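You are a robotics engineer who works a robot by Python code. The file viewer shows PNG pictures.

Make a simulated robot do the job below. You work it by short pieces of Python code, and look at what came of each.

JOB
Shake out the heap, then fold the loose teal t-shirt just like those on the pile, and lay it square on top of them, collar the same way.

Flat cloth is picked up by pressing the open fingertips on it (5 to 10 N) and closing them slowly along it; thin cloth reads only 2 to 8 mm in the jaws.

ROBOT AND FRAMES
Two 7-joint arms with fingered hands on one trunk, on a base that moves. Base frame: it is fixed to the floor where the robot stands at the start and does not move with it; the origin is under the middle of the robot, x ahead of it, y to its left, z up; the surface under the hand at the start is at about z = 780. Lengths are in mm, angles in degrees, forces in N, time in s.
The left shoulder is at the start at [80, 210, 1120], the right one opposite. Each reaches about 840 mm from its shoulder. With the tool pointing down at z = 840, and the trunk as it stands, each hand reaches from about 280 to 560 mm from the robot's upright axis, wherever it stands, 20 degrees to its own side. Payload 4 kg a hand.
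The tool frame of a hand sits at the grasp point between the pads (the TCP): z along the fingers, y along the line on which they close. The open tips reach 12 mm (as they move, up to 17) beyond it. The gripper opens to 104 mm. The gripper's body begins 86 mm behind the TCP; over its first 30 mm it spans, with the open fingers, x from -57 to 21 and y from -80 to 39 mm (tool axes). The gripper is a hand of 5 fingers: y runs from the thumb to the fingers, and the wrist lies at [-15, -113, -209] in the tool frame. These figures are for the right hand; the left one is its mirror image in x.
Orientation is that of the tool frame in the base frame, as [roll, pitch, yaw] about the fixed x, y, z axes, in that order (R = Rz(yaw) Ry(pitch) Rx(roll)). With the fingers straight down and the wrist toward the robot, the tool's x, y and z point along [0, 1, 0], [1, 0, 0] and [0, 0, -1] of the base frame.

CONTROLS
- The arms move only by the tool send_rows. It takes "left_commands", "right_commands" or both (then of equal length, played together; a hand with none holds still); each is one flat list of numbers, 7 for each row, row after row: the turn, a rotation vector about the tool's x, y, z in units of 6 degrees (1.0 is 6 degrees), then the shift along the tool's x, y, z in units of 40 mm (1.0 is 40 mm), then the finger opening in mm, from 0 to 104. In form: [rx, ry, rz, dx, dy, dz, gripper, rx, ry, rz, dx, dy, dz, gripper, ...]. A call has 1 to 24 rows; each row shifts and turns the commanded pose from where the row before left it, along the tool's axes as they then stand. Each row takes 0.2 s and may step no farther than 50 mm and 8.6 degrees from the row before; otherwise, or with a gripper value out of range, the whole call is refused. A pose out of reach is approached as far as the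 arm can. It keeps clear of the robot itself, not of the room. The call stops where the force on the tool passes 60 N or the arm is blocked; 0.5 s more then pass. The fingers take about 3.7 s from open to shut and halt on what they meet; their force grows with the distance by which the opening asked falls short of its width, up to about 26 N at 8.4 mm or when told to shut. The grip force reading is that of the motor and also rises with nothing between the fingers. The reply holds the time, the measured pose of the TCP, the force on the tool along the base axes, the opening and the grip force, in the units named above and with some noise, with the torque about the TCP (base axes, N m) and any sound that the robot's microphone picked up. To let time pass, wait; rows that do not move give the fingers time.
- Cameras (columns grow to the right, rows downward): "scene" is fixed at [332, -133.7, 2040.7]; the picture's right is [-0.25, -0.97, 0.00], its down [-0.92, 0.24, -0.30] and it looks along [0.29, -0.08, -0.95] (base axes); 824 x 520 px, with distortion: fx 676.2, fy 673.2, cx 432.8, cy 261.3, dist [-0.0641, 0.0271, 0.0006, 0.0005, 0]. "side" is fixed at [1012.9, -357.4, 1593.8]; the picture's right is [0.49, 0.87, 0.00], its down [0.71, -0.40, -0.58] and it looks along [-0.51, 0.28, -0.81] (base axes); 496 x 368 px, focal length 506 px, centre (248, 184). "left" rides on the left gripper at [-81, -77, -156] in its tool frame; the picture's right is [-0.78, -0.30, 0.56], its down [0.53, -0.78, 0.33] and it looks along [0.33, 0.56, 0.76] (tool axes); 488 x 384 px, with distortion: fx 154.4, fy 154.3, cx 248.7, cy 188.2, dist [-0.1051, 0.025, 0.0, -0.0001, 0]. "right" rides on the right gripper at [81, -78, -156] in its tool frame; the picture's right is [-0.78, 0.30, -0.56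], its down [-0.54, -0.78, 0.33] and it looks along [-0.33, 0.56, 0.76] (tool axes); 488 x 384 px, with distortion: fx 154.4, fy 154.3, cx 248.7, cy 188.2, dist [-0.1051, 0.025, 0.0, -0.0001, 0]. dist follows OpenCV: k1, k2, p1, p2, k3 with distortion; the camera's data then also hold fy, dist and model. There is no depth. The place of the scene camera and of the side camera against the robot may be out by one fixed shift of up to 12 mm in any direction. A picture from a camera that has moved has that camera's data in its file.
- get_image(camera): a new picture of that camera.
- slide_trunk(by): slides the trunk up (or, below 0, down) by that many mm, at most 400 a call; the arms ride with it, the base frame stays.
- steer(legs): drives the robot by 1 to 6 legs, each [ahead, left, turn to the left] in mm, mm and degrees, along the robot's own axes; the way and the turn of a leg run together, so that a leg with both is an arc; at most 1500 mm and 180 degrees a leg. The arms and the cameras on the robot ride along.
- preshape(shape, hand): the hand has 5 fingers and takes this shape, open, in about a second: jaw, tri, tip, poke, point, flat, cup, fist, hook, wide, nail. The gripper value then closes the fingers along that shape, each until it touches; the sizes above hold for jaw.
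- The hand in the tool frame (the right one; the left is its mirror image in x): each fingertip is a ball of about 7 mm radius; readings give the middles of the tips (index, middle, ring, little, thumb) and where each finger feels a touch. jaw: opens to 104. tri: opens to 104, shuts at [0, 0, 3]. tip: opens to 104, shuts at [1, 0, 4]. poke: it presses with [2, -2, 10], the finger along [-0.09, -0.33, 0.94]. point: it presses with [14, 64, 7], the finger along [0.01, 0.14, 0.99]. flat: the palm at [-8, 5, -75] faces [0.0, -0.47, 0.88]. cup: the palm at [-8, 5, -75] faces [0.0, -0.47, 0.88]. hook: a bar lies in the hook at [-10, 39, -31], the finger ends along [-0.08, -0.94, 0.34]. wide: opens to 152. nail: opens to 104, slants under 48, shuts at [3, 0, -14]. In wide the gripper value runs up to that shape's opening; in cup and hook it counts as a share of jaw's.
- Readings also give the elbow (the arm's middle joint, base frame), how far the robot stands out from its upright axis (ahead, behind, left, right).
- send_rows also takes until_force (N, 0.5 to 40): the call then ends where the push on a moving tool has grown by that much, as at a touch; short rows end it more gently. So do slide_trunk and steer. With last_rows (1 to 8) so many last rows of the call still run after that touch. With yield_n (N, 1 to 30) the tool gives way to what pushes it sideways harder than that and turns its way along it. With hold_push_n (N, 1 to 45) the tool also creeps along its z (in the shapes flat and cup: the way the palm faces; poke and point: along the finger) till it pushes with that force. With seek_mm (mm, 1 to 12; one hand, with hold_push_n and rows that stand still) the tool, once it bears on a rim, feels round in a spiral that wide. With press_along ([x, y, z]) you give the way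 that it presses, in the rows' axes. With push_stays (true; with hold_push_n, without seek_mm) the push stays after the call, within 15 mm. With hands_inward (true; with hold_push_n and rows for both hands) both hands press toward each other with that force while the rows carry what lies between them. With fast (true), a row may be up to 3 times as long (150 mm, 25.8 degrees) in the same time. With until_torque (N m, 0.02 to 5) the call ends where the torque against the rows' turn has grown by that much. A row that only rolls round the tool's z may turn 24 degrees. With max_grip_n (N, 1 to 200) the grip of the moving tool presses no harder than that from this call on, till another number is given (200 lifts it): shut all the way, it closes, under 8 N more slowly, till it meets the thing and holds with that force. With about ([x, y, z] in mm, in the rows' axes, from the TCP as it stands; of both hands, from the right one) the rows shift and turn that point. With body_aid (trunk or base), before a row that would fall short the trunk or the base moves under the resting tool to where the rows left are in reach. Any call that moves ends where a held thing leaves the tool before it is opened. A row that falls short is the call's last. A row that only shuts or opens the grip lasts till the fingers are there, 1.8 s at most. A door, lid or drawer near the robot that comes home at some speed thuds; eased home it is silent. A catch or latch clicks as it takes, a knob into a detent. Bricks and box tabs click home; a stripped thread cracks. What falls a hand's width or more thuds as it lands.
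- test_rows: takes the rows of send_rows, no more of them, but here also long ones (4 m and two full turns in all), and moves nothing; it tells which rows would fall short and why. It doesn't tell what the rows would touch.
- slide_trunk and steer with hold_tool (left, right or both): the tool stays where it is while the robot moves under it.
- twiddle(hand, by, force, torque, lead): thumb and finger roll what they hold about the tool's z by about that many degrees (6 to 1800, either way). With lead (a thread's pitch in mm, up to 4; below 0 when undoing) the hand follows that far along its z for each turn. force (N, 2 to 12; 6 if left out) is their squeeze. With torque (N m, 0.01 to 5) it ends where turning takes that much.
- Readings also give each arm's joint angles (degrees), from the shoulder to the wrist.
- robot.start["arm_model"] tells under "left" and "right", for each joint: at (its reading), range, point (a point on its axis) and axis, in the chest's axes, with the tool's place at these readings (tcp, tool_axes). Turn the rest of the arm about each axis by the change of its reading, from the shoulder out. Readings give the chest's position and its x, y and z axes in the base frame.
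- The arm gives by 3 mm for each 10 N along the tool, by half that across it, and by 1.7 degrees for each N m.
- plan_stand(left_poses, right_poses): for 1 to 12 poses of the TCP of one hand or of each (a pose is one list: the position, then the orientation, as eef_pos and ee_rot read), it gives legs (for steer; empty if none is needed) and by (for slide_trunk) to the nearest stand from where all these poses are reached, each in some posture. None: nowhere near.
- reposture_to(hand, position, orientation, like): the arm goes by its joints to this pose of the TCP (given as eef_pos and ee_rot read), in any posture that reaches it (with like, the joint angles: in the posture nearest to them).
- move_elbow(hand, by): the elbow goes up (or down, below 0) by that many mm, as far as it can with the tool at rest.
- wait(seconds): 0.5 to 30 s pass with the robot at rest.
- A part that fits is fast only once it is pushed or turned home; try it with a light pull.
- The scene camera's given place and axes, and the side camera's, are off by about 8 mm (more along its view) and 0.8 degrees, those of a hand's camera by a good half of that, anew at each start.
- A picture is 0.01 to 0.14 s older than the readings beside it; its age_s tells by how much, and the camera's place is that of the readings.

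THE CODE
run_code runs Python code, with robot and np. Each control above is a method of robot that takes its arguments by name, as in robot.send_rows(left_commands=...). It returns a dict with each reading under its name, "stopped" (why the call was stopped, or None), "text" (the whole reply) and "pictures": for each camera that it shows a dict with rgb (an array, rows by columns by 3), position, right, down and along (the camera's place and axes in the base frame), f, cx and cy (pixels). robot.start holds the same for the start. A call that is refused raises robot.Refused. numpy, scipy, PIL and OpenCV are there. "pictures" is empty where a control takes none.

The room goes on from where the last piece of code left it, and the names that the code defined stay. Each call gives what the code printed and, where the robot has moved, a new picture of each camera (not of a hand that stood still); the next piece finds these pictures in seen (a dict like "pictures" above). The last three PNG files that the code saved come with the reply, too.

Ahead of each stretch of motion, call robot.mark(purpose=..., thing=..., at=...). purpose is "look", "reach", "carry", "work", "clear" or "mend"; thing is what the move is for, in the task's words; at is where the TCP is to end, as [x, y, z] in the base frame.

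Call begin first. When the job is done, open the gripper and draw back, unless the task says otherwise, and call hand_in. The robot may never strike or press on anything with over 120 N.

Request:
begin()

```text
The code runs in /workdir/runs/start0.
time: 0.0
left_eef_pos: [525.7, 69.8, 1070.9]
left_ee_rot: [-179.9, 0.0, 90.0]
left_contact_force: [0.0, 0.0, 0.0]
left_moment: [0.0, 0.0, 0.0]
left_grip_width: 103.6
left_finger_force: 0.0
left_shape: jaw
left_fingertips: [[-5.9, 57.7, 3.1], [10.2, 59.0, 3.6], [27.6, 60.2, -0.1], [42.3, 57.7, -19.1], [-0.3, -59.3, 2.0]]
left_joint angles: [-40.0, 72.6, 24.9, 92.3, -42.7, -115.5, -10.9]
left_elbow: [290.0, 23.0, 1013.0]
right_eef_pos: [424.1, -413.3, 1078.1]
right_ee_rot: [-180.0, 0.1, 90.0]
right_contact_force: [0.0, 0.0, 0.0]
right_moment: [0.0, 0.0, 0.0]
right_grip_width: 103.6
right_finger_force: 0.0
right_shape: jaw
right_fingertips: [[6.4, 58.4, 3.1], [-11.4, 59.2, 4.0], [-28.1, 59.7, -0.4], [-43.4, 56.9, -19.1], [0.4, -59.0, 2.4]]
right_joint angles: [67.6, 74.2, -28.0, 99.7, 65.7, -115.3, 6.7]
right_elbow: [179.0, -476.0, 1021.0]
trunk travel left (down, up): [-495.0, 345.0]
robot x, y, heading: [0.3, 0.7, -0.0]
stands out: [600.0, 270.0, 300.0, 540.0]
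chest position: [2.8, -1.8, 1119.8]
chest axes: [[1.0, 0.0, -0.0025], [0.0, 1.0, 0.0016], [0.0025, -0.0016, 1.0]]
at 0 s; pictures: scene, right, left, side
```

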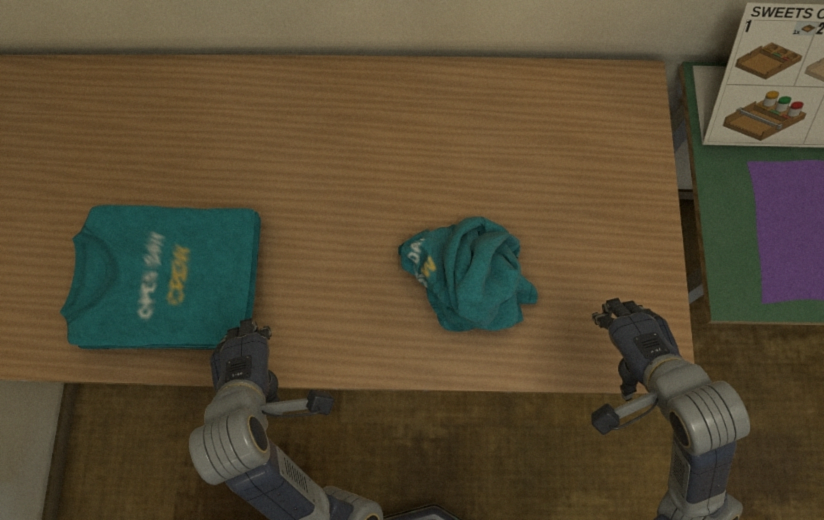

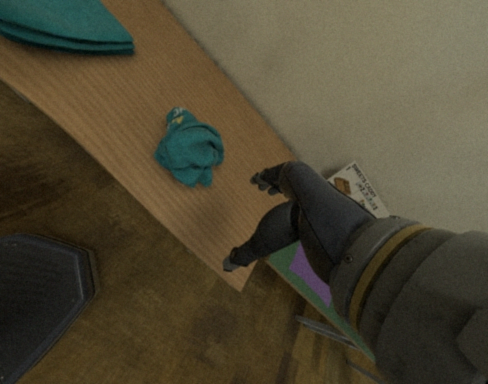

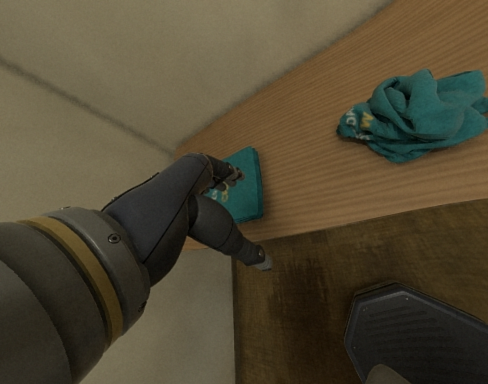

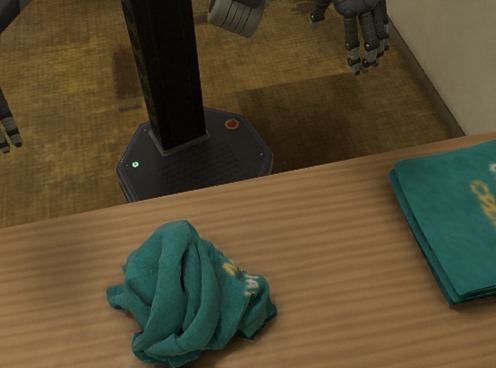

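```python
import numpy as np, cv2, json
from PIL import Image
print(robot.start.keys())
for k,v in robot.start['pictures'].items():
    print(k,{a:(b if a!='rgb' else b.shape) for a,b in v.items()})
print(json.dumps(robot.start['arm_model'],default=str))
print([m for m in dir(robot) if not m.startswith('_')])
P=robot.start['pictures']
def up(img,box,s,name):
    x0,y0,x1,y1=box
    im=cv2.resize(img[y0:y1,x0:x1],None,fx=s,fy=s,interpolation=cv2.INTER_CUBIC)
    Image.fromarray(im).save(name)
up(P['scene']['rgb'],(40,180,300,380),4,'a.png')
up(P['scene']['rgb'],(370,190,570,360),5,'b.png')
up(P['side']['rgb'],(80,130,496,368),3,'c.png')
```

```text
dict_keys(['stopped', 'text', 'time', 'left_eef_pos', 'left_ee_rot', 'left_contact_force', 'left_moment', 'left_grip_width', 'left_finger_force', 'left_shape', 'left_fingertips', 'left_joint angles', 'left_elbow', 'right_eef_pos', 'right_ee_rot', 'right_contact_force', 'right_moment', 'right_grip_width', 'right_finger_force', 'right_shape', 'right_fingertips', 'right_joint angles', 'right_elbow', 'trunk travel left (down, up)', 'robot x, y, heading', 'stands out', 'chest position', 'chest axes', 'pictures', 'arm_model'])
scene {'position': array([ 332. , -133.7, 2040.7]), 'right': array([-0.2546, -0.967 ,  0.    ]), 'down': array([-0.9234,  0.2431, -0.297 ]), 'along': array([ 0.2872, -0.0756, -0.9549]), 'f': 676.2, 'cx': 432.8, 'cy': 261.3, 'fy': 673.2, 'dist': array([-0.0641,  0.0271,  0.0006,  0.0005,  0.    ]), 'model': 'radial', 'age_s': 0.025, 'rgb': (520, 824, 3)}
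right {'position': array([ 347.1, -332.9, 1232.5]), 'right': array([ 0.2965, -0.7751,  0.558 ]), 'down': array([-0.7766, -0.5357, -0.3316]), 'along': array([ 0.556 , -0.3351, -0.7607]), 'f': 154.4, 'cx': 248.7, 'cy': 188.2, 'fy': 154.3, 'dist': array([-1.051e-01,  2.500e-02,  0.000e+00, -1.000e-04,  0.000e+00]), 'model': 'radial', 'age_s': 0.038, 'rgb': (384, 488, 3)}
left {'position': array([ 448.4,  -11.8, 1227.1]), 'right': array([-0.2971, -0.7768, -0.5553]), 'down': array([-0.7774,  0.5344, -0.3317]), 'along': array([ 0.5544,  0.3332, -0.7627]), 'f': 154.4, 'cx': 248.7, 'cy': 188.2, 'fy': 154.3, 'dist': array([-1.051e-01,  2.500e-02,  0.000e+00, -1.000e-04,  0.000e+00]), 'model': 'radial', 'age_s': 0.026, 'rgb': (384, 488, 3)}
side {'position': array([1012.9, -357.4, 1593.8]), 'right': array([0.4874, 0.8732, 0.    ]), 'down': array([ 0.7104, -0.3965, -0.5815]), 'along': array([-0.5078,  0.2834, -0.8135]), 'f': 505.5, 'cx': 248.0, 'cy': 184.0, 'age_s': 0.037, 'rgb': (368, 496, 3)}
{"left": {"at": [-39.99, 72.61, 24.9, 92.3, -42.7, -115.45, -10.89], "range": [[-107.0, 107.0], [-66.0, 124.0], [-147.0, 147.0], [2.0, 147.0], [-164.0, 164.0], [-115.0, 115.0], [-172.0, 172.0]], "point": [[77.1, 211.9, 69.9], [77.2, 211.8, -0.1], [143.1, 156.6, -26.7], [287.3, 24.7, -106.2], [315.1, 53.6, -16.7], [406.2, 89.1, 162.3], [448.5, 88.9, 106.5]], "axis": [[-0.0025, 0.0016, 1.0], [-0.6427, -0.7661, -0.0003], [-0.7318, 0.6138, 0.2961], [-0.4874, -0.7752, 0.4019], [-0.4465, -0.1743, -0.8777], [0.1507, -0.9815, 0.1182], [-0.6045, 0.0032, 0.7966]], "slides": [false, false, false, false, false, false, false], "tcp": [520.4, 73.3, -46.5], "tool_axes": [[-0.0001, 1.0, -0.0041], [1.0, 0.0001, 0.0034], [0.0034, -0.0041, -1.0]]}, "right": {"at": [67.63, 74.23, -28.04, 99.7, 65.66, -115.34, 6.68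], "range": [[-107.0, 107.0], [-66.0, 124.0], [-147.0, 147.0], [2.0, 147.0], [-164.0, 164.0], [-115.0, 115.0], [-172.0, 172.0]], "point": [[77.1, -208.1, 70.6], [77.2, -208.2, 0.6], [110.3, -288.3, -23.6], [176.8, -474.5, -97.2], [211.5, -446.3, -9.9], [304.2, -424.1, 170.4], [346.7, -424.3, 114.8]], "axis": [[0.0025, -0.0016, -1.0], [-0.9247, -0.3806, -0.0017], [0.367, -0.8904, -0.2694], [-0.7687, -0.4533, 0.4513], [0.4546, 0.1091, 0.884], [0.0931, -0.9929, 0.0746], [0.606, -0.003, -0.7954]], "slides": [false, false, false, false, false, false, false], "tcp": [418.8, -409.9, -38.3], "tool_axes": [[-0.0006, 1.0, -0.0042], [1.0, 0.0007, 0.0053], [0.0053, -0.0042, -1.0]]}}
['Refused', 'start']
at 0 s; pictures: a.png, b.png, c.png
```

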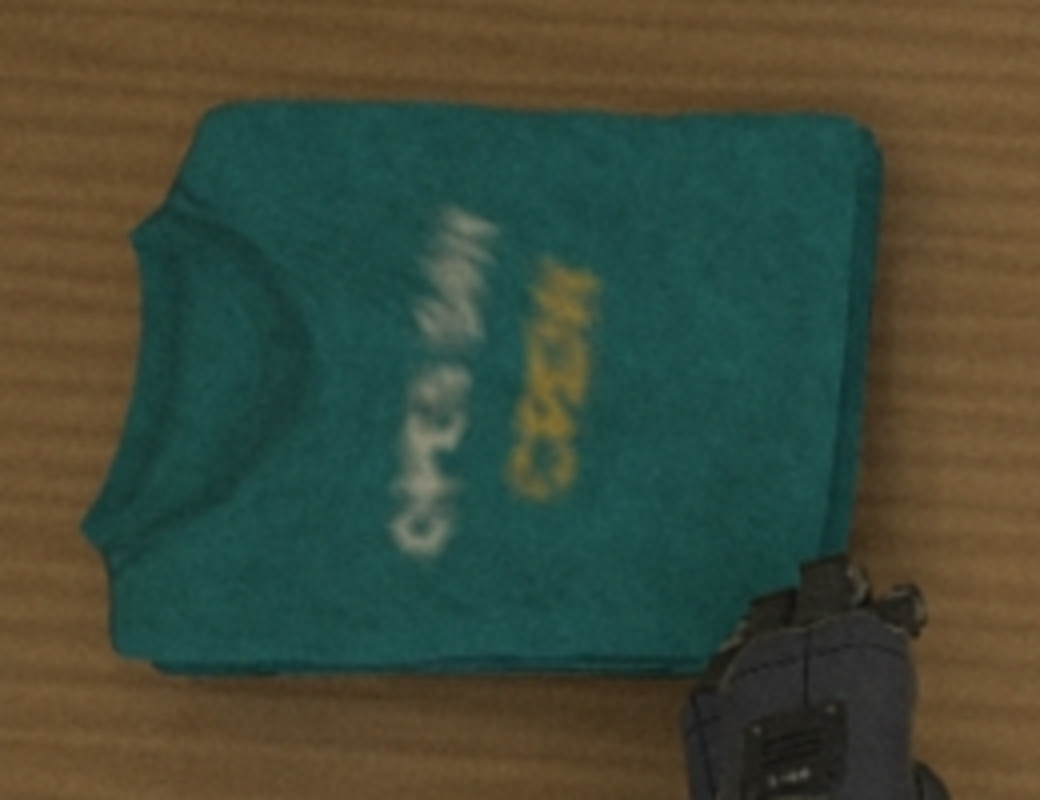

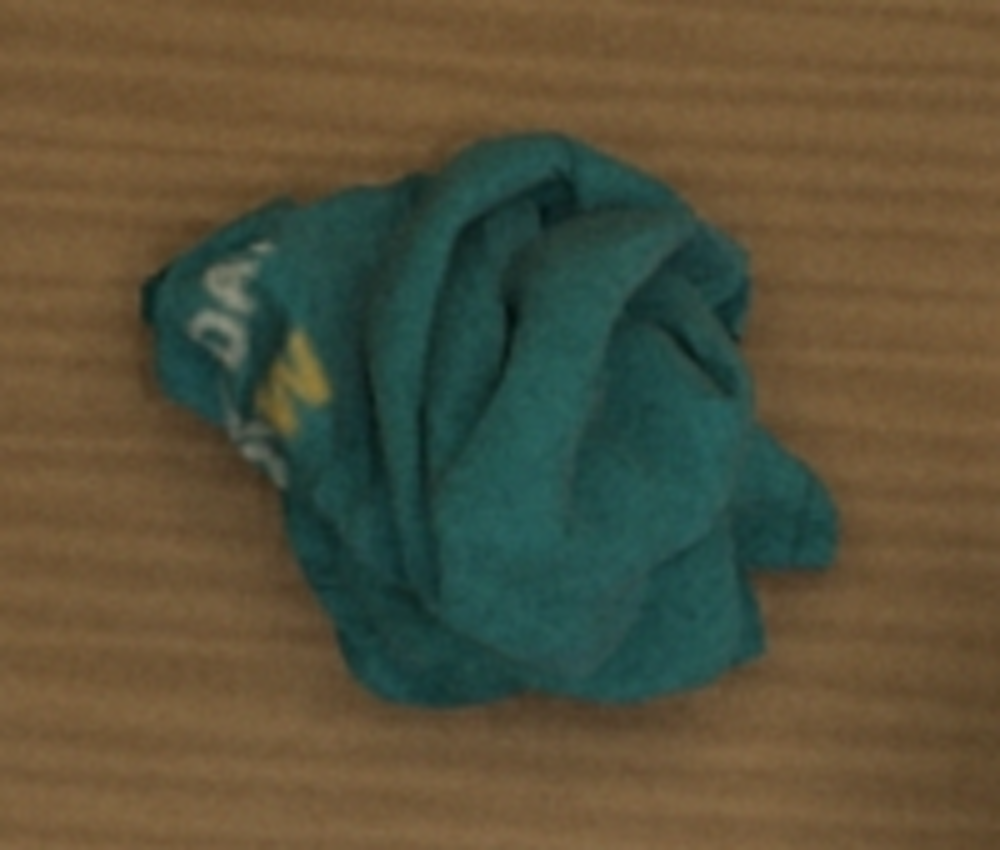

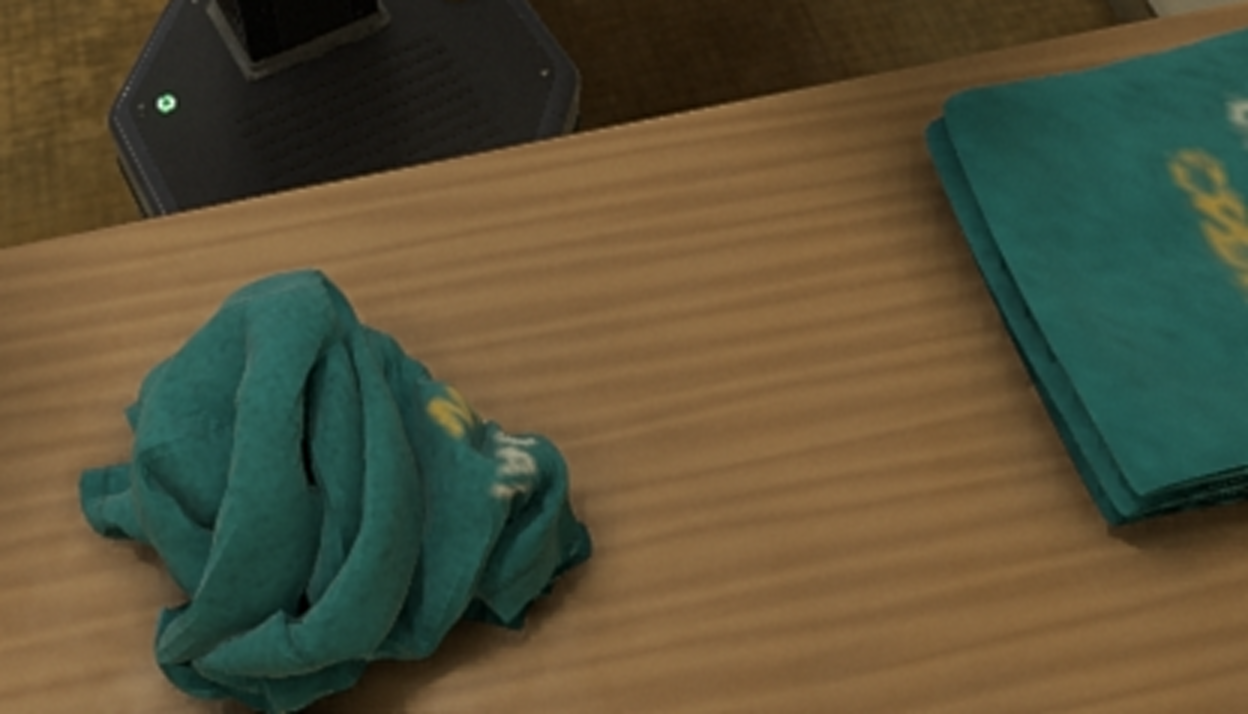

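```python
from scipy.spatial.transform import Rotation as Rot
def camK(c):
    K=np.array([[c['f'],0,c['cx']],[0,c.get('fy',c['f']),c['cy']],[0,0,1.]])
    d=np.array(c.get('dist',np.zeros(5)),float)
    R=np.array([c['right'],c['down'],c['along']],float)
    return K,d,R,np.array(c['position'],float)
def ray(c,u,v):
    K,d,R,p=camK(c)
    n=cv2.undistortPointsIter(np.array([[[u,v]]],float),K,d,None,None,(3,100,1e-9))[0,0]
    r=R.T@np.array([n[0],n[1],1]); return p,r/np.linalg.norm(r)
def p2w(c,u,v,z=780):
    p,r=ray(c,u,v); return p+r*(z-p[2])/r[2]
def w2p(c,X):
    K,d,R,p=camK(c)
    X=np.asarray(X,float); Y=(X-p)@R.T
    x=Y[...,0]/Y[...,2]; y=Y[...,1]/Y[...,2]; r2=x*x+y*y
    k=1+d[0]*r2+d[1]*r2**2
    xd=x*k+2*d[2]*x*y+d[3]*(r2+2*x*x); yd=y*k+d[2]*(r2+2*y*y)+2*d[3]*x*y
    o=np.stack([K[0,0]*xd+K[0,2],K[1,1]*yd+K[1,2]],-1)
    o[Y[...,2]<=1]=-1000
    return o
def tri(*obs):
    A=np.zeros((3,3));b=np.zeros(3);rs=[]
    for c,u,v in obs:
        p,r=ray(c,u,v);M=np.eye(3)-np.outer(r,r);A+=M;b+=M@p;rs.append((p,M))
    X=np.linalg.solve(A,b)
    return X,[round(float(np.linalg.norm(M@(X-p))),1) for p,M in rs]
def ortho(c,xr=(250,1150),yr=(-750,850),z=780,s=0.8,grid=100,name=None,gain=1.0):
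    xs=np.arange(xr[1],xr[0],-1/s); ys=np.arange(yr[1],yr[0],-1/s)
    Y,X=np.meshgrid(ys,xs)
    uv=w2p(c,np.stack([X,Y,np.full_like(X,z)],-1)).astype(np.float32)
    im=cv2.remap(c['rgb'],uv[...,0],uv[...,1],cv2.INTER_CUBIC)
    im=np.clip(im.astype(float)*gain,0,255).astype(np.uint8)
    if grid:
        o=im.copy()
        for x in range(int(np.ceil(xr[0]/grid))*grid,xr[1]+1,grid):
            r=int((xr[1]-x)*s); cv2.line(o,(0,r),(im.shape[1],r),(255,255,255),1)
        for y in range(int(np.ceil(yr[0]/grid))*grid,yr[1]+1,grid):
            r=int((yr[1]-y)*s); cv2.line(o,(r,0),(r,im.shape[0]),(255,255,255),1)
        im=cv2.addWeighted(im,0.75,o,0.25,0)
        for x in range(int(np.ceil(xr[0]/grid))*grid,xr[1]+1,grid):
            r=int((xr[1]-x)*s); cv2.putText(im,str(x),(2,r-2),0,0.4,(255,255,0),1)
        for y in range(int(np.ceil(yr[0]/grid))*grid,yr[1]+1,grid):
            r=int((yr[1]-y)*s); cv2.putText(im,str(y),(r+2,12),0,0.4,(255,255,0),1)
    if name: Image.fromarray(im).save(name)
    return im
S=P['scene']
ortho(S,xr=(150,1350),yr=(-900,900),s=0.7,name='a.png',gain=1.4)
ortho(P['side'],xr=(150,1350),yr=(-900,900),s=0.7,name='b.png',gain=1.2)
for uv in [(0,55),(666,60),(695,393),(0,380),(400,390)]:
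    print(uv,p2w(S,*uv).round())
for uv in [(92,207),(259,210),(69,344),(250,345),(73,238),(60,311)]:
    print(uv,p2w(S,*uv,z=810).round())
print(tri((S,255,210),(P['side'],80+1140/3,130+495/3)))
print(tri((S,370+765/5,190+652/5),(P['side'],80+127/3,130+412/3)))
print(tri((S,370+835/5,190+567/5),(P['side'],80+82/3,130+472/3)))
```

```text
(0, 55) [1424.  575.  780.]
(666, 60) [1029. -843.  780.]
(695, 393) [ 338. -639.  780.]
(0, 380) [692. 620. 780.]
(400, 390) [ 485. -111.  780.]
(92, 207) [985. 395. 810.]
(259, 210) [891.  72. 810.]
(69, 344) [718. 468. 810.]
(250, 345) [631. 136. 810.]
(73, 238) [929. 439. 810.]
(60, 311) [787. 478. 810.]
(array([889.07587952,  83.98618034, 836.81366869]), [11.2, 11.2])
(array([ 554.08152961, -362.6626518 ,  782.30232199]), [6.4, 6.4])
(array([ 578.48222064, -398.37287365,  784.25912343]), [5.9, 5.9])
at 0 s; pictures: a.png, b.png
```

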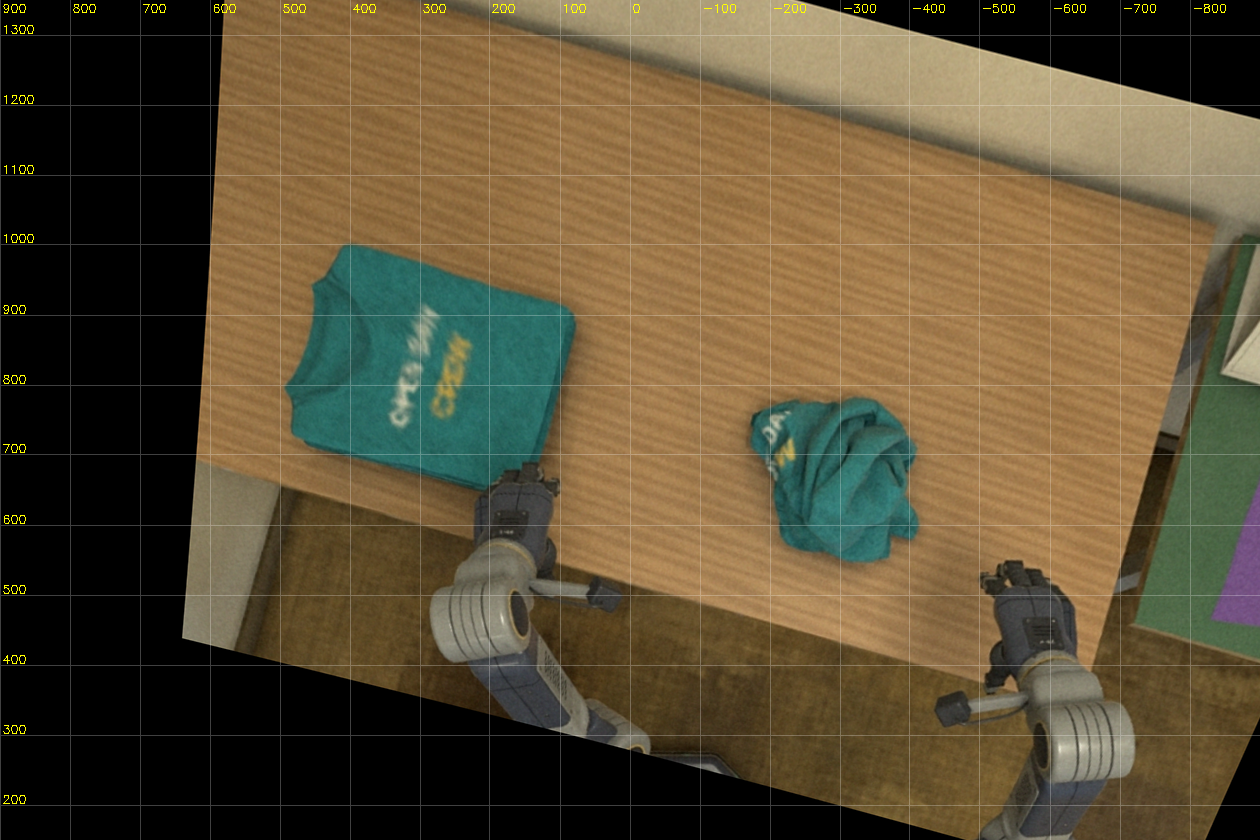

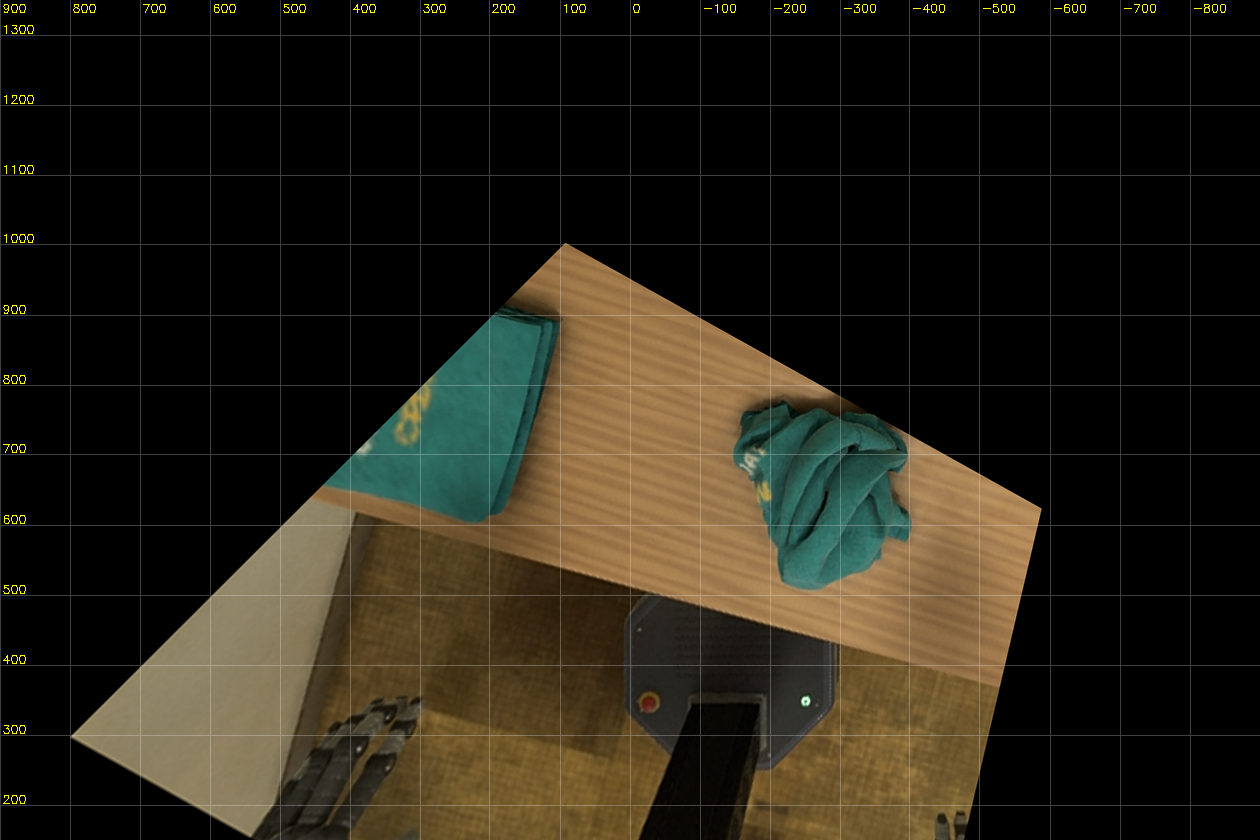

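```python
def grab(cam,n=8):
    acc=None
    for i in range(n):
        r=robot.get_image(camera=cam); c=r['pictures'][cam]
        acc=c['rgb'].astype(float) if acc is None else acc+c['rgb']
    c=dict(c); c['f32']=acc/n; c['rgb']=np.clip(acc/n+0.5,0,255).astype(np.uint8); 
    global last; last=r
    return c
def zoom(c,box,s,name,gain=1.6,sharp=1.0,gamma=0.9,ticks=20):
    x0,y0,x1,y1=box
    im=c.get('f32',c['rgb'].astype(float))[y0:y1,x0:x1].astype(np.float32)
    if sharp: im=im+sharp*(im-cv2.GaussianBlur(im,(0,0),1.5))
    im=cv2.resize(im,None,fx=s,fy=s,interpolation=cv2.INTER_CUBIC)
    im=(np.clip(im*gain/255,0,1)**gamma*255).astype(np.uint8).copy()
    if ticks:
        for x in range(int(np.ceil(x0/ticks))*ticks,x1,ticks):
            X=int((x-x0+0.5)*s); cv2.line(im,(X,0),(X,8),(255,255,0),1); cv2.putText(im,str(x),(X-12,20),0,0.4,(255,255,0),1)
        for y in range(int(np.ceil(y0/ticks))*ticks,y1,ticks):
            Y=int((y-y0+0.5)*s); cv2.line(im,(0,Y),(8,Y),(255,255,0),1); cv2.putText(im,str(y),(10,Y+4),0,0.4,(255,255,0),1)
    if name: Image.fromarray(im).save(name)
    return im
import time
t=time.time()
S0=grab('scene',12); D0=grab('side',12); L0=grab('left',12); R0=grab('right',12)
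print(time.time()-t,last['time'] if 'time' in last else last.keys())
zoom(S0,(385,200,555,345),7,'a.png',gain=2)
zoom(D0,(95,205,290,368),6,'b.png',gain=1.8)
zoom(L0,(325,55,488,175),7,'c.png',gain=2)
```

```text
20.935985326766968 dict_keys(['stopped', 'text', 'taken', 'pictures'])
at 0 s; pictures: a.png, b.png, c.png
```

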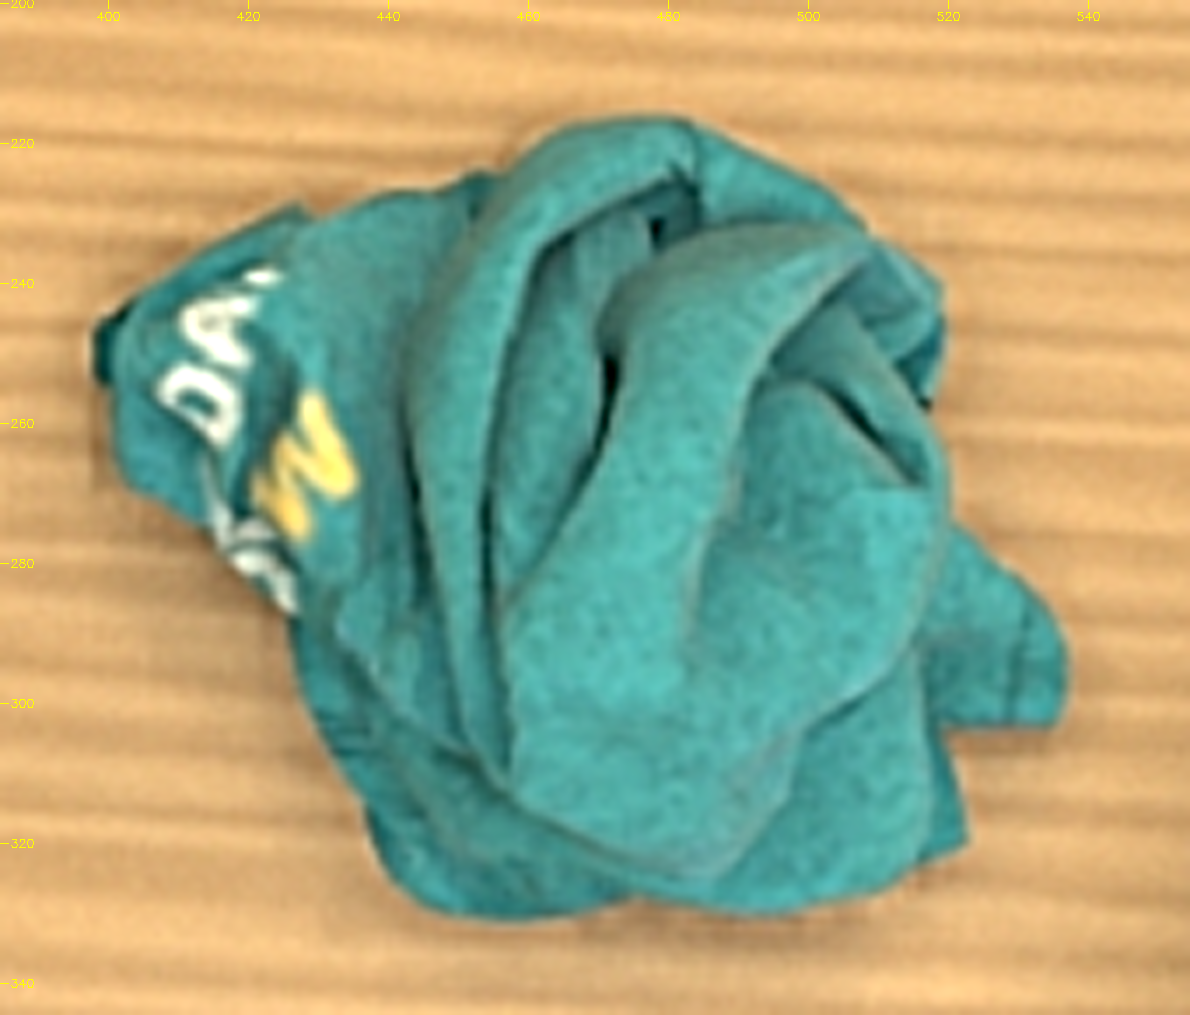

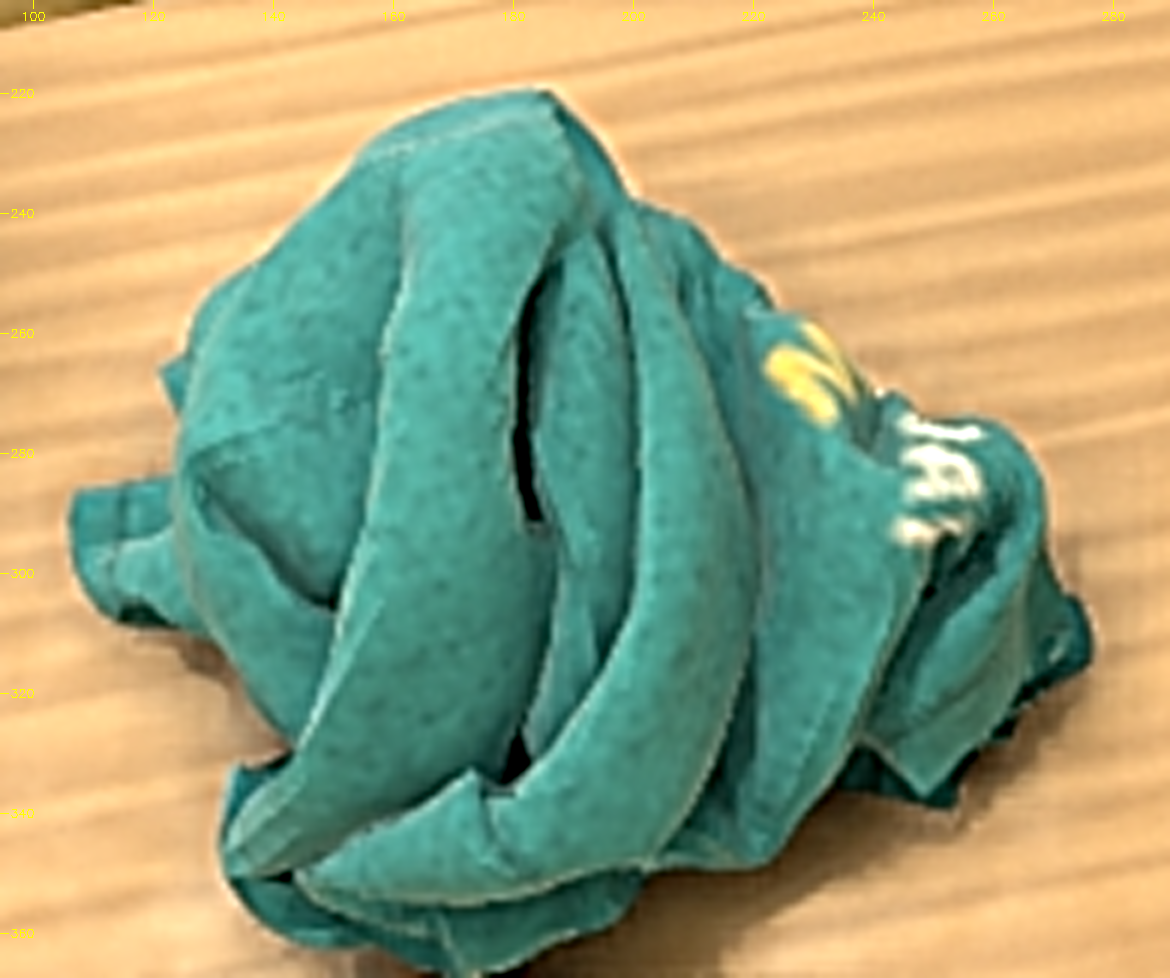

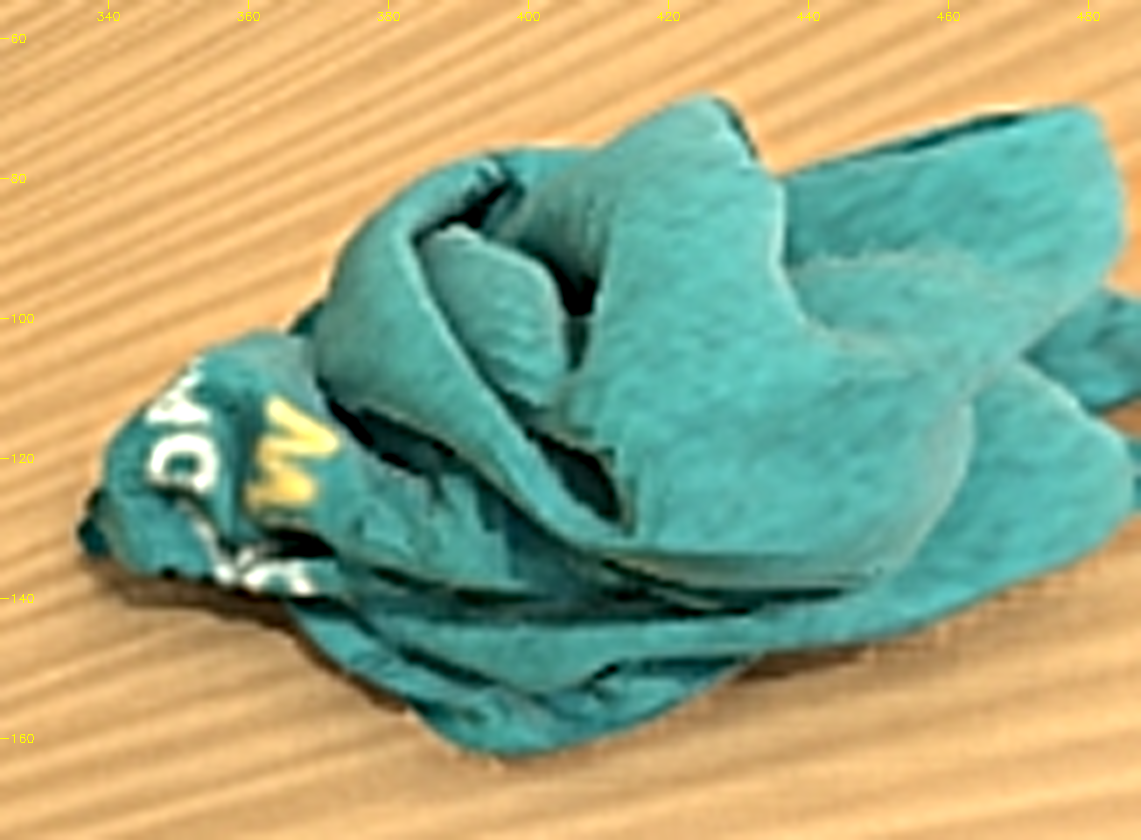

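```python
zoom(S0,(45,190,280,365),5,'a.png',gain=2)
zoom(D0,(375,130,496,320),6,'b.png',gain=2.2)
zoom(R0,(0,0,240,200),5,'c.png',gain=2.2)
```

```text
at 0 s; pictures: a.png, b.png, c.png
```

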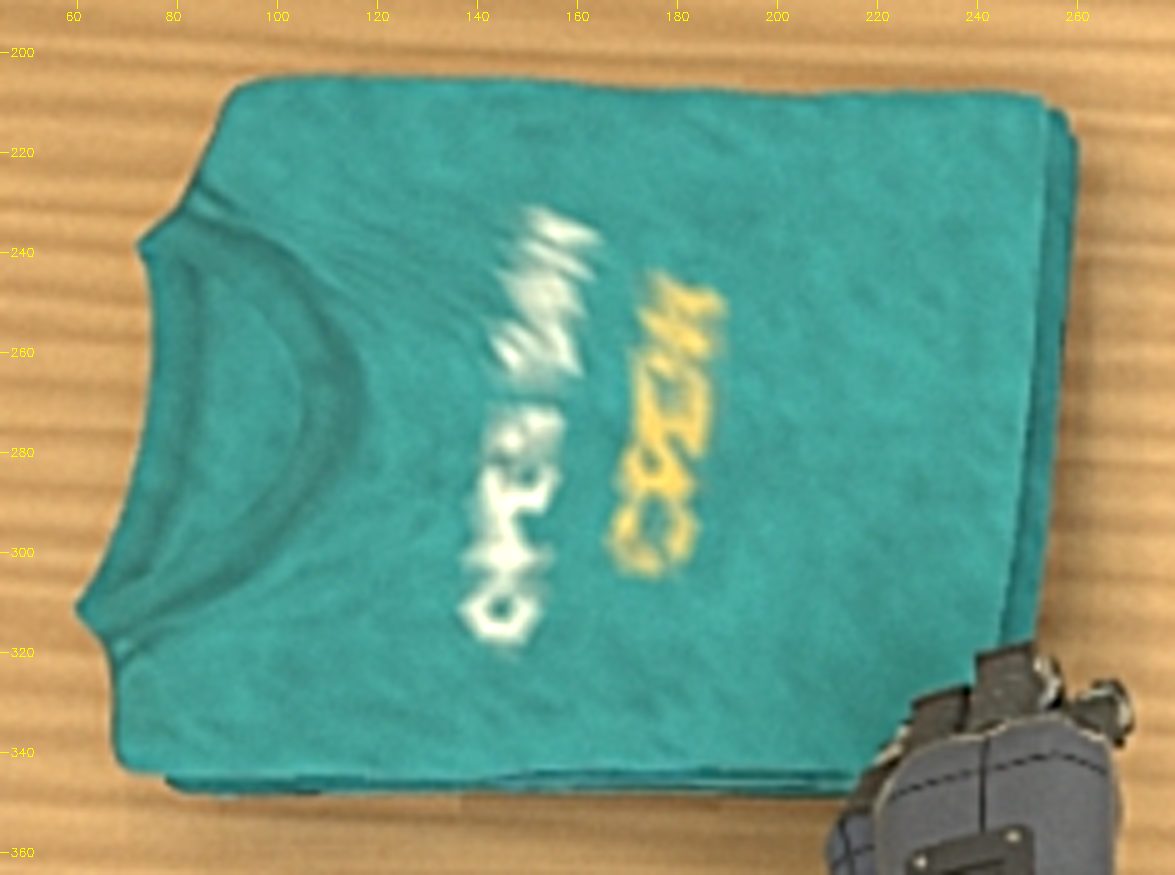

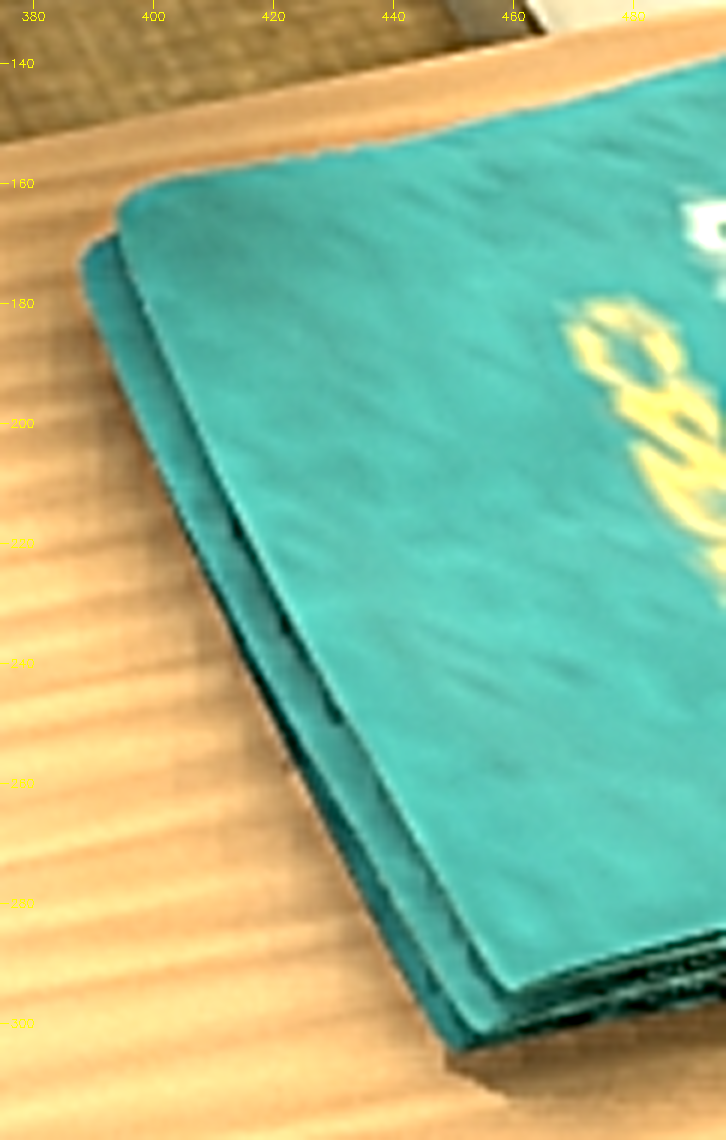

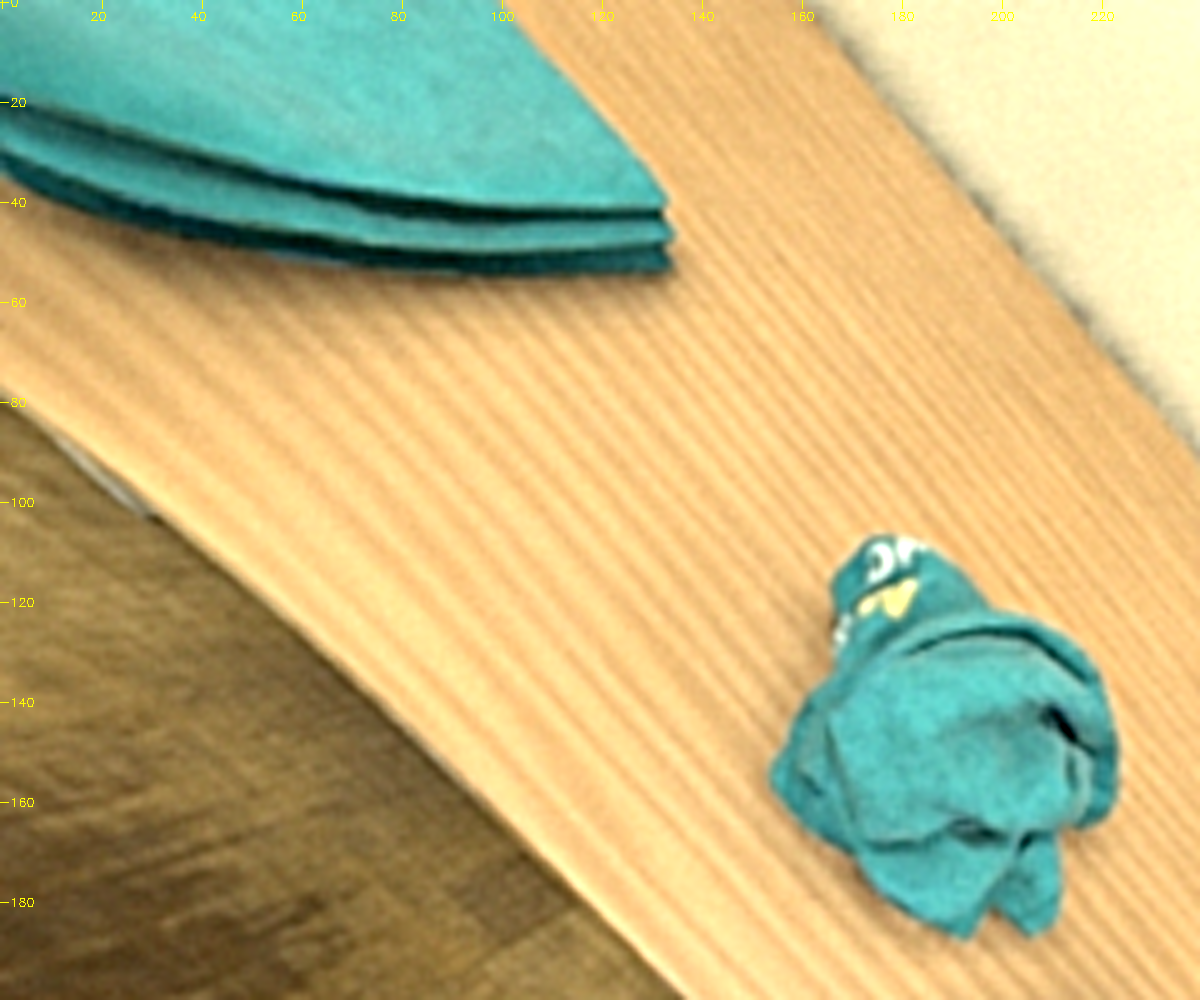

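```python
from scipy.optimize import least_squares
TH=np.radians(-15.7)
RT=np.array([[np.cos(TH),-np.sin(TH),0],[np.sin(TH),np.cos(TH),0],[0,0,1]])  # table->base
def t2b(p): return np.asarray(p,float)@RT.T
def b2t(p): return np.asarray(p,float)@RT
AM=robot.start['arm_model']
def rotm(a,ang):
    a=np.asarray(a,float);a=a/np.linalg.norm(a);K=np.array([[0,-a[2],a[1]],[a[2],0,-a[0]],[-a[1],a[0],0]])
    return np.eye(3)+np.sin(ang)*K+(1-np.cos(ang))*K@K
def fk(h,q,full=False):
    m=AM[h];R=np.eye(3);t=np.zeros(3);pts=[]
    for i in range(7):
        p=np.array(m['point'][i]);Ri=rotm(m['axis'][i],np.radians(q[i]-m['at'][i]))
        pts.append(R@p+t)
        t=R@(p-Ri@p)+t;R=R@Ri
    P_=R@np.array(m['tcp'])+t;Rt=R@np.array(m['tool_axes']).T
    return (P_,Rt,pts) if full else (P_,Rt)
def ik(h,p,R,q0=None,margin=2):
    m=AM[h];rg=np.array(m['range']);lo=rg[:,0]+margin;hi=rg[:,1]-margin
    q0=np.clip(np.array(m['at'] if q0 is None else q0,float),lo+0.1,hi-0.1)
    def f(q):
        P_,Rt=fk(h,q)
        return np.r_[(P_-p),Rot.from_matrix(R.T@Rt).as_rotvec()*200,(q-q0)*0.003]
    s=least_squares(f,q0,bounds=(lo,hi),max_nfev=60)
    return s.x,np.linalg.norm(s.fun[:6])
RD=np.array([[0,1,0],[1,0,0],[0,0,-1.]]).T
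def ori(yaw=0,tilt=0,roll=0):
    # yaw about vertical (0: wrist toward -u); tilt>0: fingers point forward; roll>0: fingers point to the hand's left
    return Rot.from_euler('z',yaw,degrees=True).as_matrix()@Rot.from_euler('y',-tilt,degrees=True).as_matrix()@Rot.from_euler('x',roll,degrees=True).as_matrix()@RD
print(ori(0,30)[:,2],ori(0,0,30)[:,2])
for dz in (-250,-330,-420):
  for tilt in (0,20,40):
    ok=[x for x in range(200,1000,25) if ik('right',np.array([x,-250,dz]),ori(0,tilt))[1]<2]
    print(dz,tilt,ok[0],ok[-1])
for uv in [(92,207),(253,210),(69,344),(244,345),(73,238),(60,311)]:
    print(uv,b2t(p2w(S0,*uv,z=835)).round())
for uv in [(0,55),(666,60),(695,393),(0,380),(400,390)]:
    print(uv,b2t(p2w(S0,*uv)).round())
print('D',tri((S0,413,256),(D0,252,277),(L0,351,121)))
print('A',tri((S0,416,244),(D0,252,285),(L0,350,113)))
print('W',tri((S0,429,257),(D0,224,264),(L0,365,113)))
print('shoulder',tri((S0,427,229),(D0,248,336)))
print('top',tri((S0,482,225),(D0,174,333),(L0,394,78)))
print('dark',tri((S0,398,249),(D0,276,308),(L0,336,130)))
print('pile corner',tri((S0,253,210),(D0,460,294),(R0,133,41)))
```

```text
[ 0.5        0.        -0.8660254] [ 0.         0.5       -0.8660254]
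-250 0 325 775
-250 20 350 825
-250 40 200 850
-330 0 275 775
-330 20 225 825
-330 40 200 825
-420 0 325 750
-420 20 250 775
-420 40 200 775
(92, 207) [831. 633. 835.]
(253, 210) [829. 315. 835.]
(69, 344) [561. 631. 835.]
(244, 345) [566. 306. 835.]
(73, 238) [767. 659. 835.]
(60, 311) [622. 659. 835.]
(0, 55) [1215.  939.  780.]
(666, 60) [1219. -533.  780.]
(695, 393) [ 499. -524.  780.]
(0, 380) [498. 784. 780.]
(400, 390) [497.  24. 780.]
D (array([ 711.25144036, -187.70159284,  852.70834591]), [7.8, 5.4, 2.5])
A (array([ 727.78682417, -197.36187642,  863.1364887 ]), [8.3, 5.8, 2.8])
W (array([ 688.29983385, -214.95637214,  880.74180713]), [6.3, 4.8, 8.4])
shoulder (array([ 774.47757473, -231.75437251,  800.33948371]), [6.5, 6.5])
top (array([ 737.77638541, -328.88091263,  857.29719252]), [6.9, 1.4, 7.4])
dark (array([ 754.07210897, -166.38364029,  794.13424682]), [8.9, 5.7, 3.5])
pile corner (array([889.5016783 ,  90.70827951, 821.9660779 ]), [9.5, 12.6, 5.3])
at 0 s; pictures: none, as the robot has not moved
```

```python
st=robot.start
def pose(r,h):
    return np.array(r[h+'_eef_pos'],float),Rot.from_euler('xyz',r[h+'_ee_rot'],degrees=True).as_matrix()
def tips(r,h):
    p,R=pose(r,h); return np.array(r[h+'_fingertips'])@R.T+p
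def zoomtips(c,r,h,s=8,pad=30,name=None,gain=2.5):
    uv=w2p(c,tips(r,h)); H,W=c['rgb'].shape[:2]
    x0=max(0,int(uv[:,0].min()-pad));x1=min(W,int(uv[:,0].max()+pad));y0=max(0,int(uv[:,1].min()-pad));y1=min(H,int(uv[:,1].max()+pad))
    im=zoom(c,(x0,y0,x1,y1),s,None,gain=gain,ticks=10)
    for k,(u,v) in enumerate(uv):
        cv2.circle(im,(int((u-x0+.5)*s),int((v-y0+.5)*s)),5,(255,0,0),-1)
    print(h,uv.round(1).tolist())
    if name: Image.fromarray(im).save(name)
    return im
def hcat(ims,name=None):
    H=max(i.shape[0] for i in ims)
    o=np.hstack([np.pad(i,((0,H-i.shape[0]),(0,6),(0,0))) for i in ims])
    if name: Image.fromarray(o).save(name)
    return o
hcat([zoomtips(S0,st,'left',s=7),zoomtips(S0,st,'right',s=7)],'a.png')
hcat([zoomtips(D0,st,'left',s=7),zoomtips(D0,st,'right',s=7)],'b.png')
hcat([zoomtips(L0,st,'left',s=6),zoomtips(R0,st,'right',s=6)],'c.png')
```

```text
left [[258.8, 332.6], [248.0, 334.5], [235.6, 336.2], [222.2, 337.8], [269.9, 411.7]]
right [[587.2, 316.7], [598.3, 313.3], [609.7, 309.5], [623.5, 305.7], [617.4, 393.5]]
left [[352.7, 74.2], [361.8, 71.4], [371.9, 66.3], [381.3, 52.3], [313.2, 29.5]]
right [[22.8, 142.6], [9.8, 148.4], [-4.2, 151.3], [-22.7, 145.0], [-2.6, 89.8]]
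left [[241.5, 180.1], [233.1, 185.6], [222.8, 190.4], [206.9, 192.9], [267.1, 266.1]]
right [[255.4, 178.9], [264.4, 185.4], [274.7, 190.2], [290.8, 193.2], [229.3, 265.9]]
at 0 s; pictures: a.png, b.png, c.png
```

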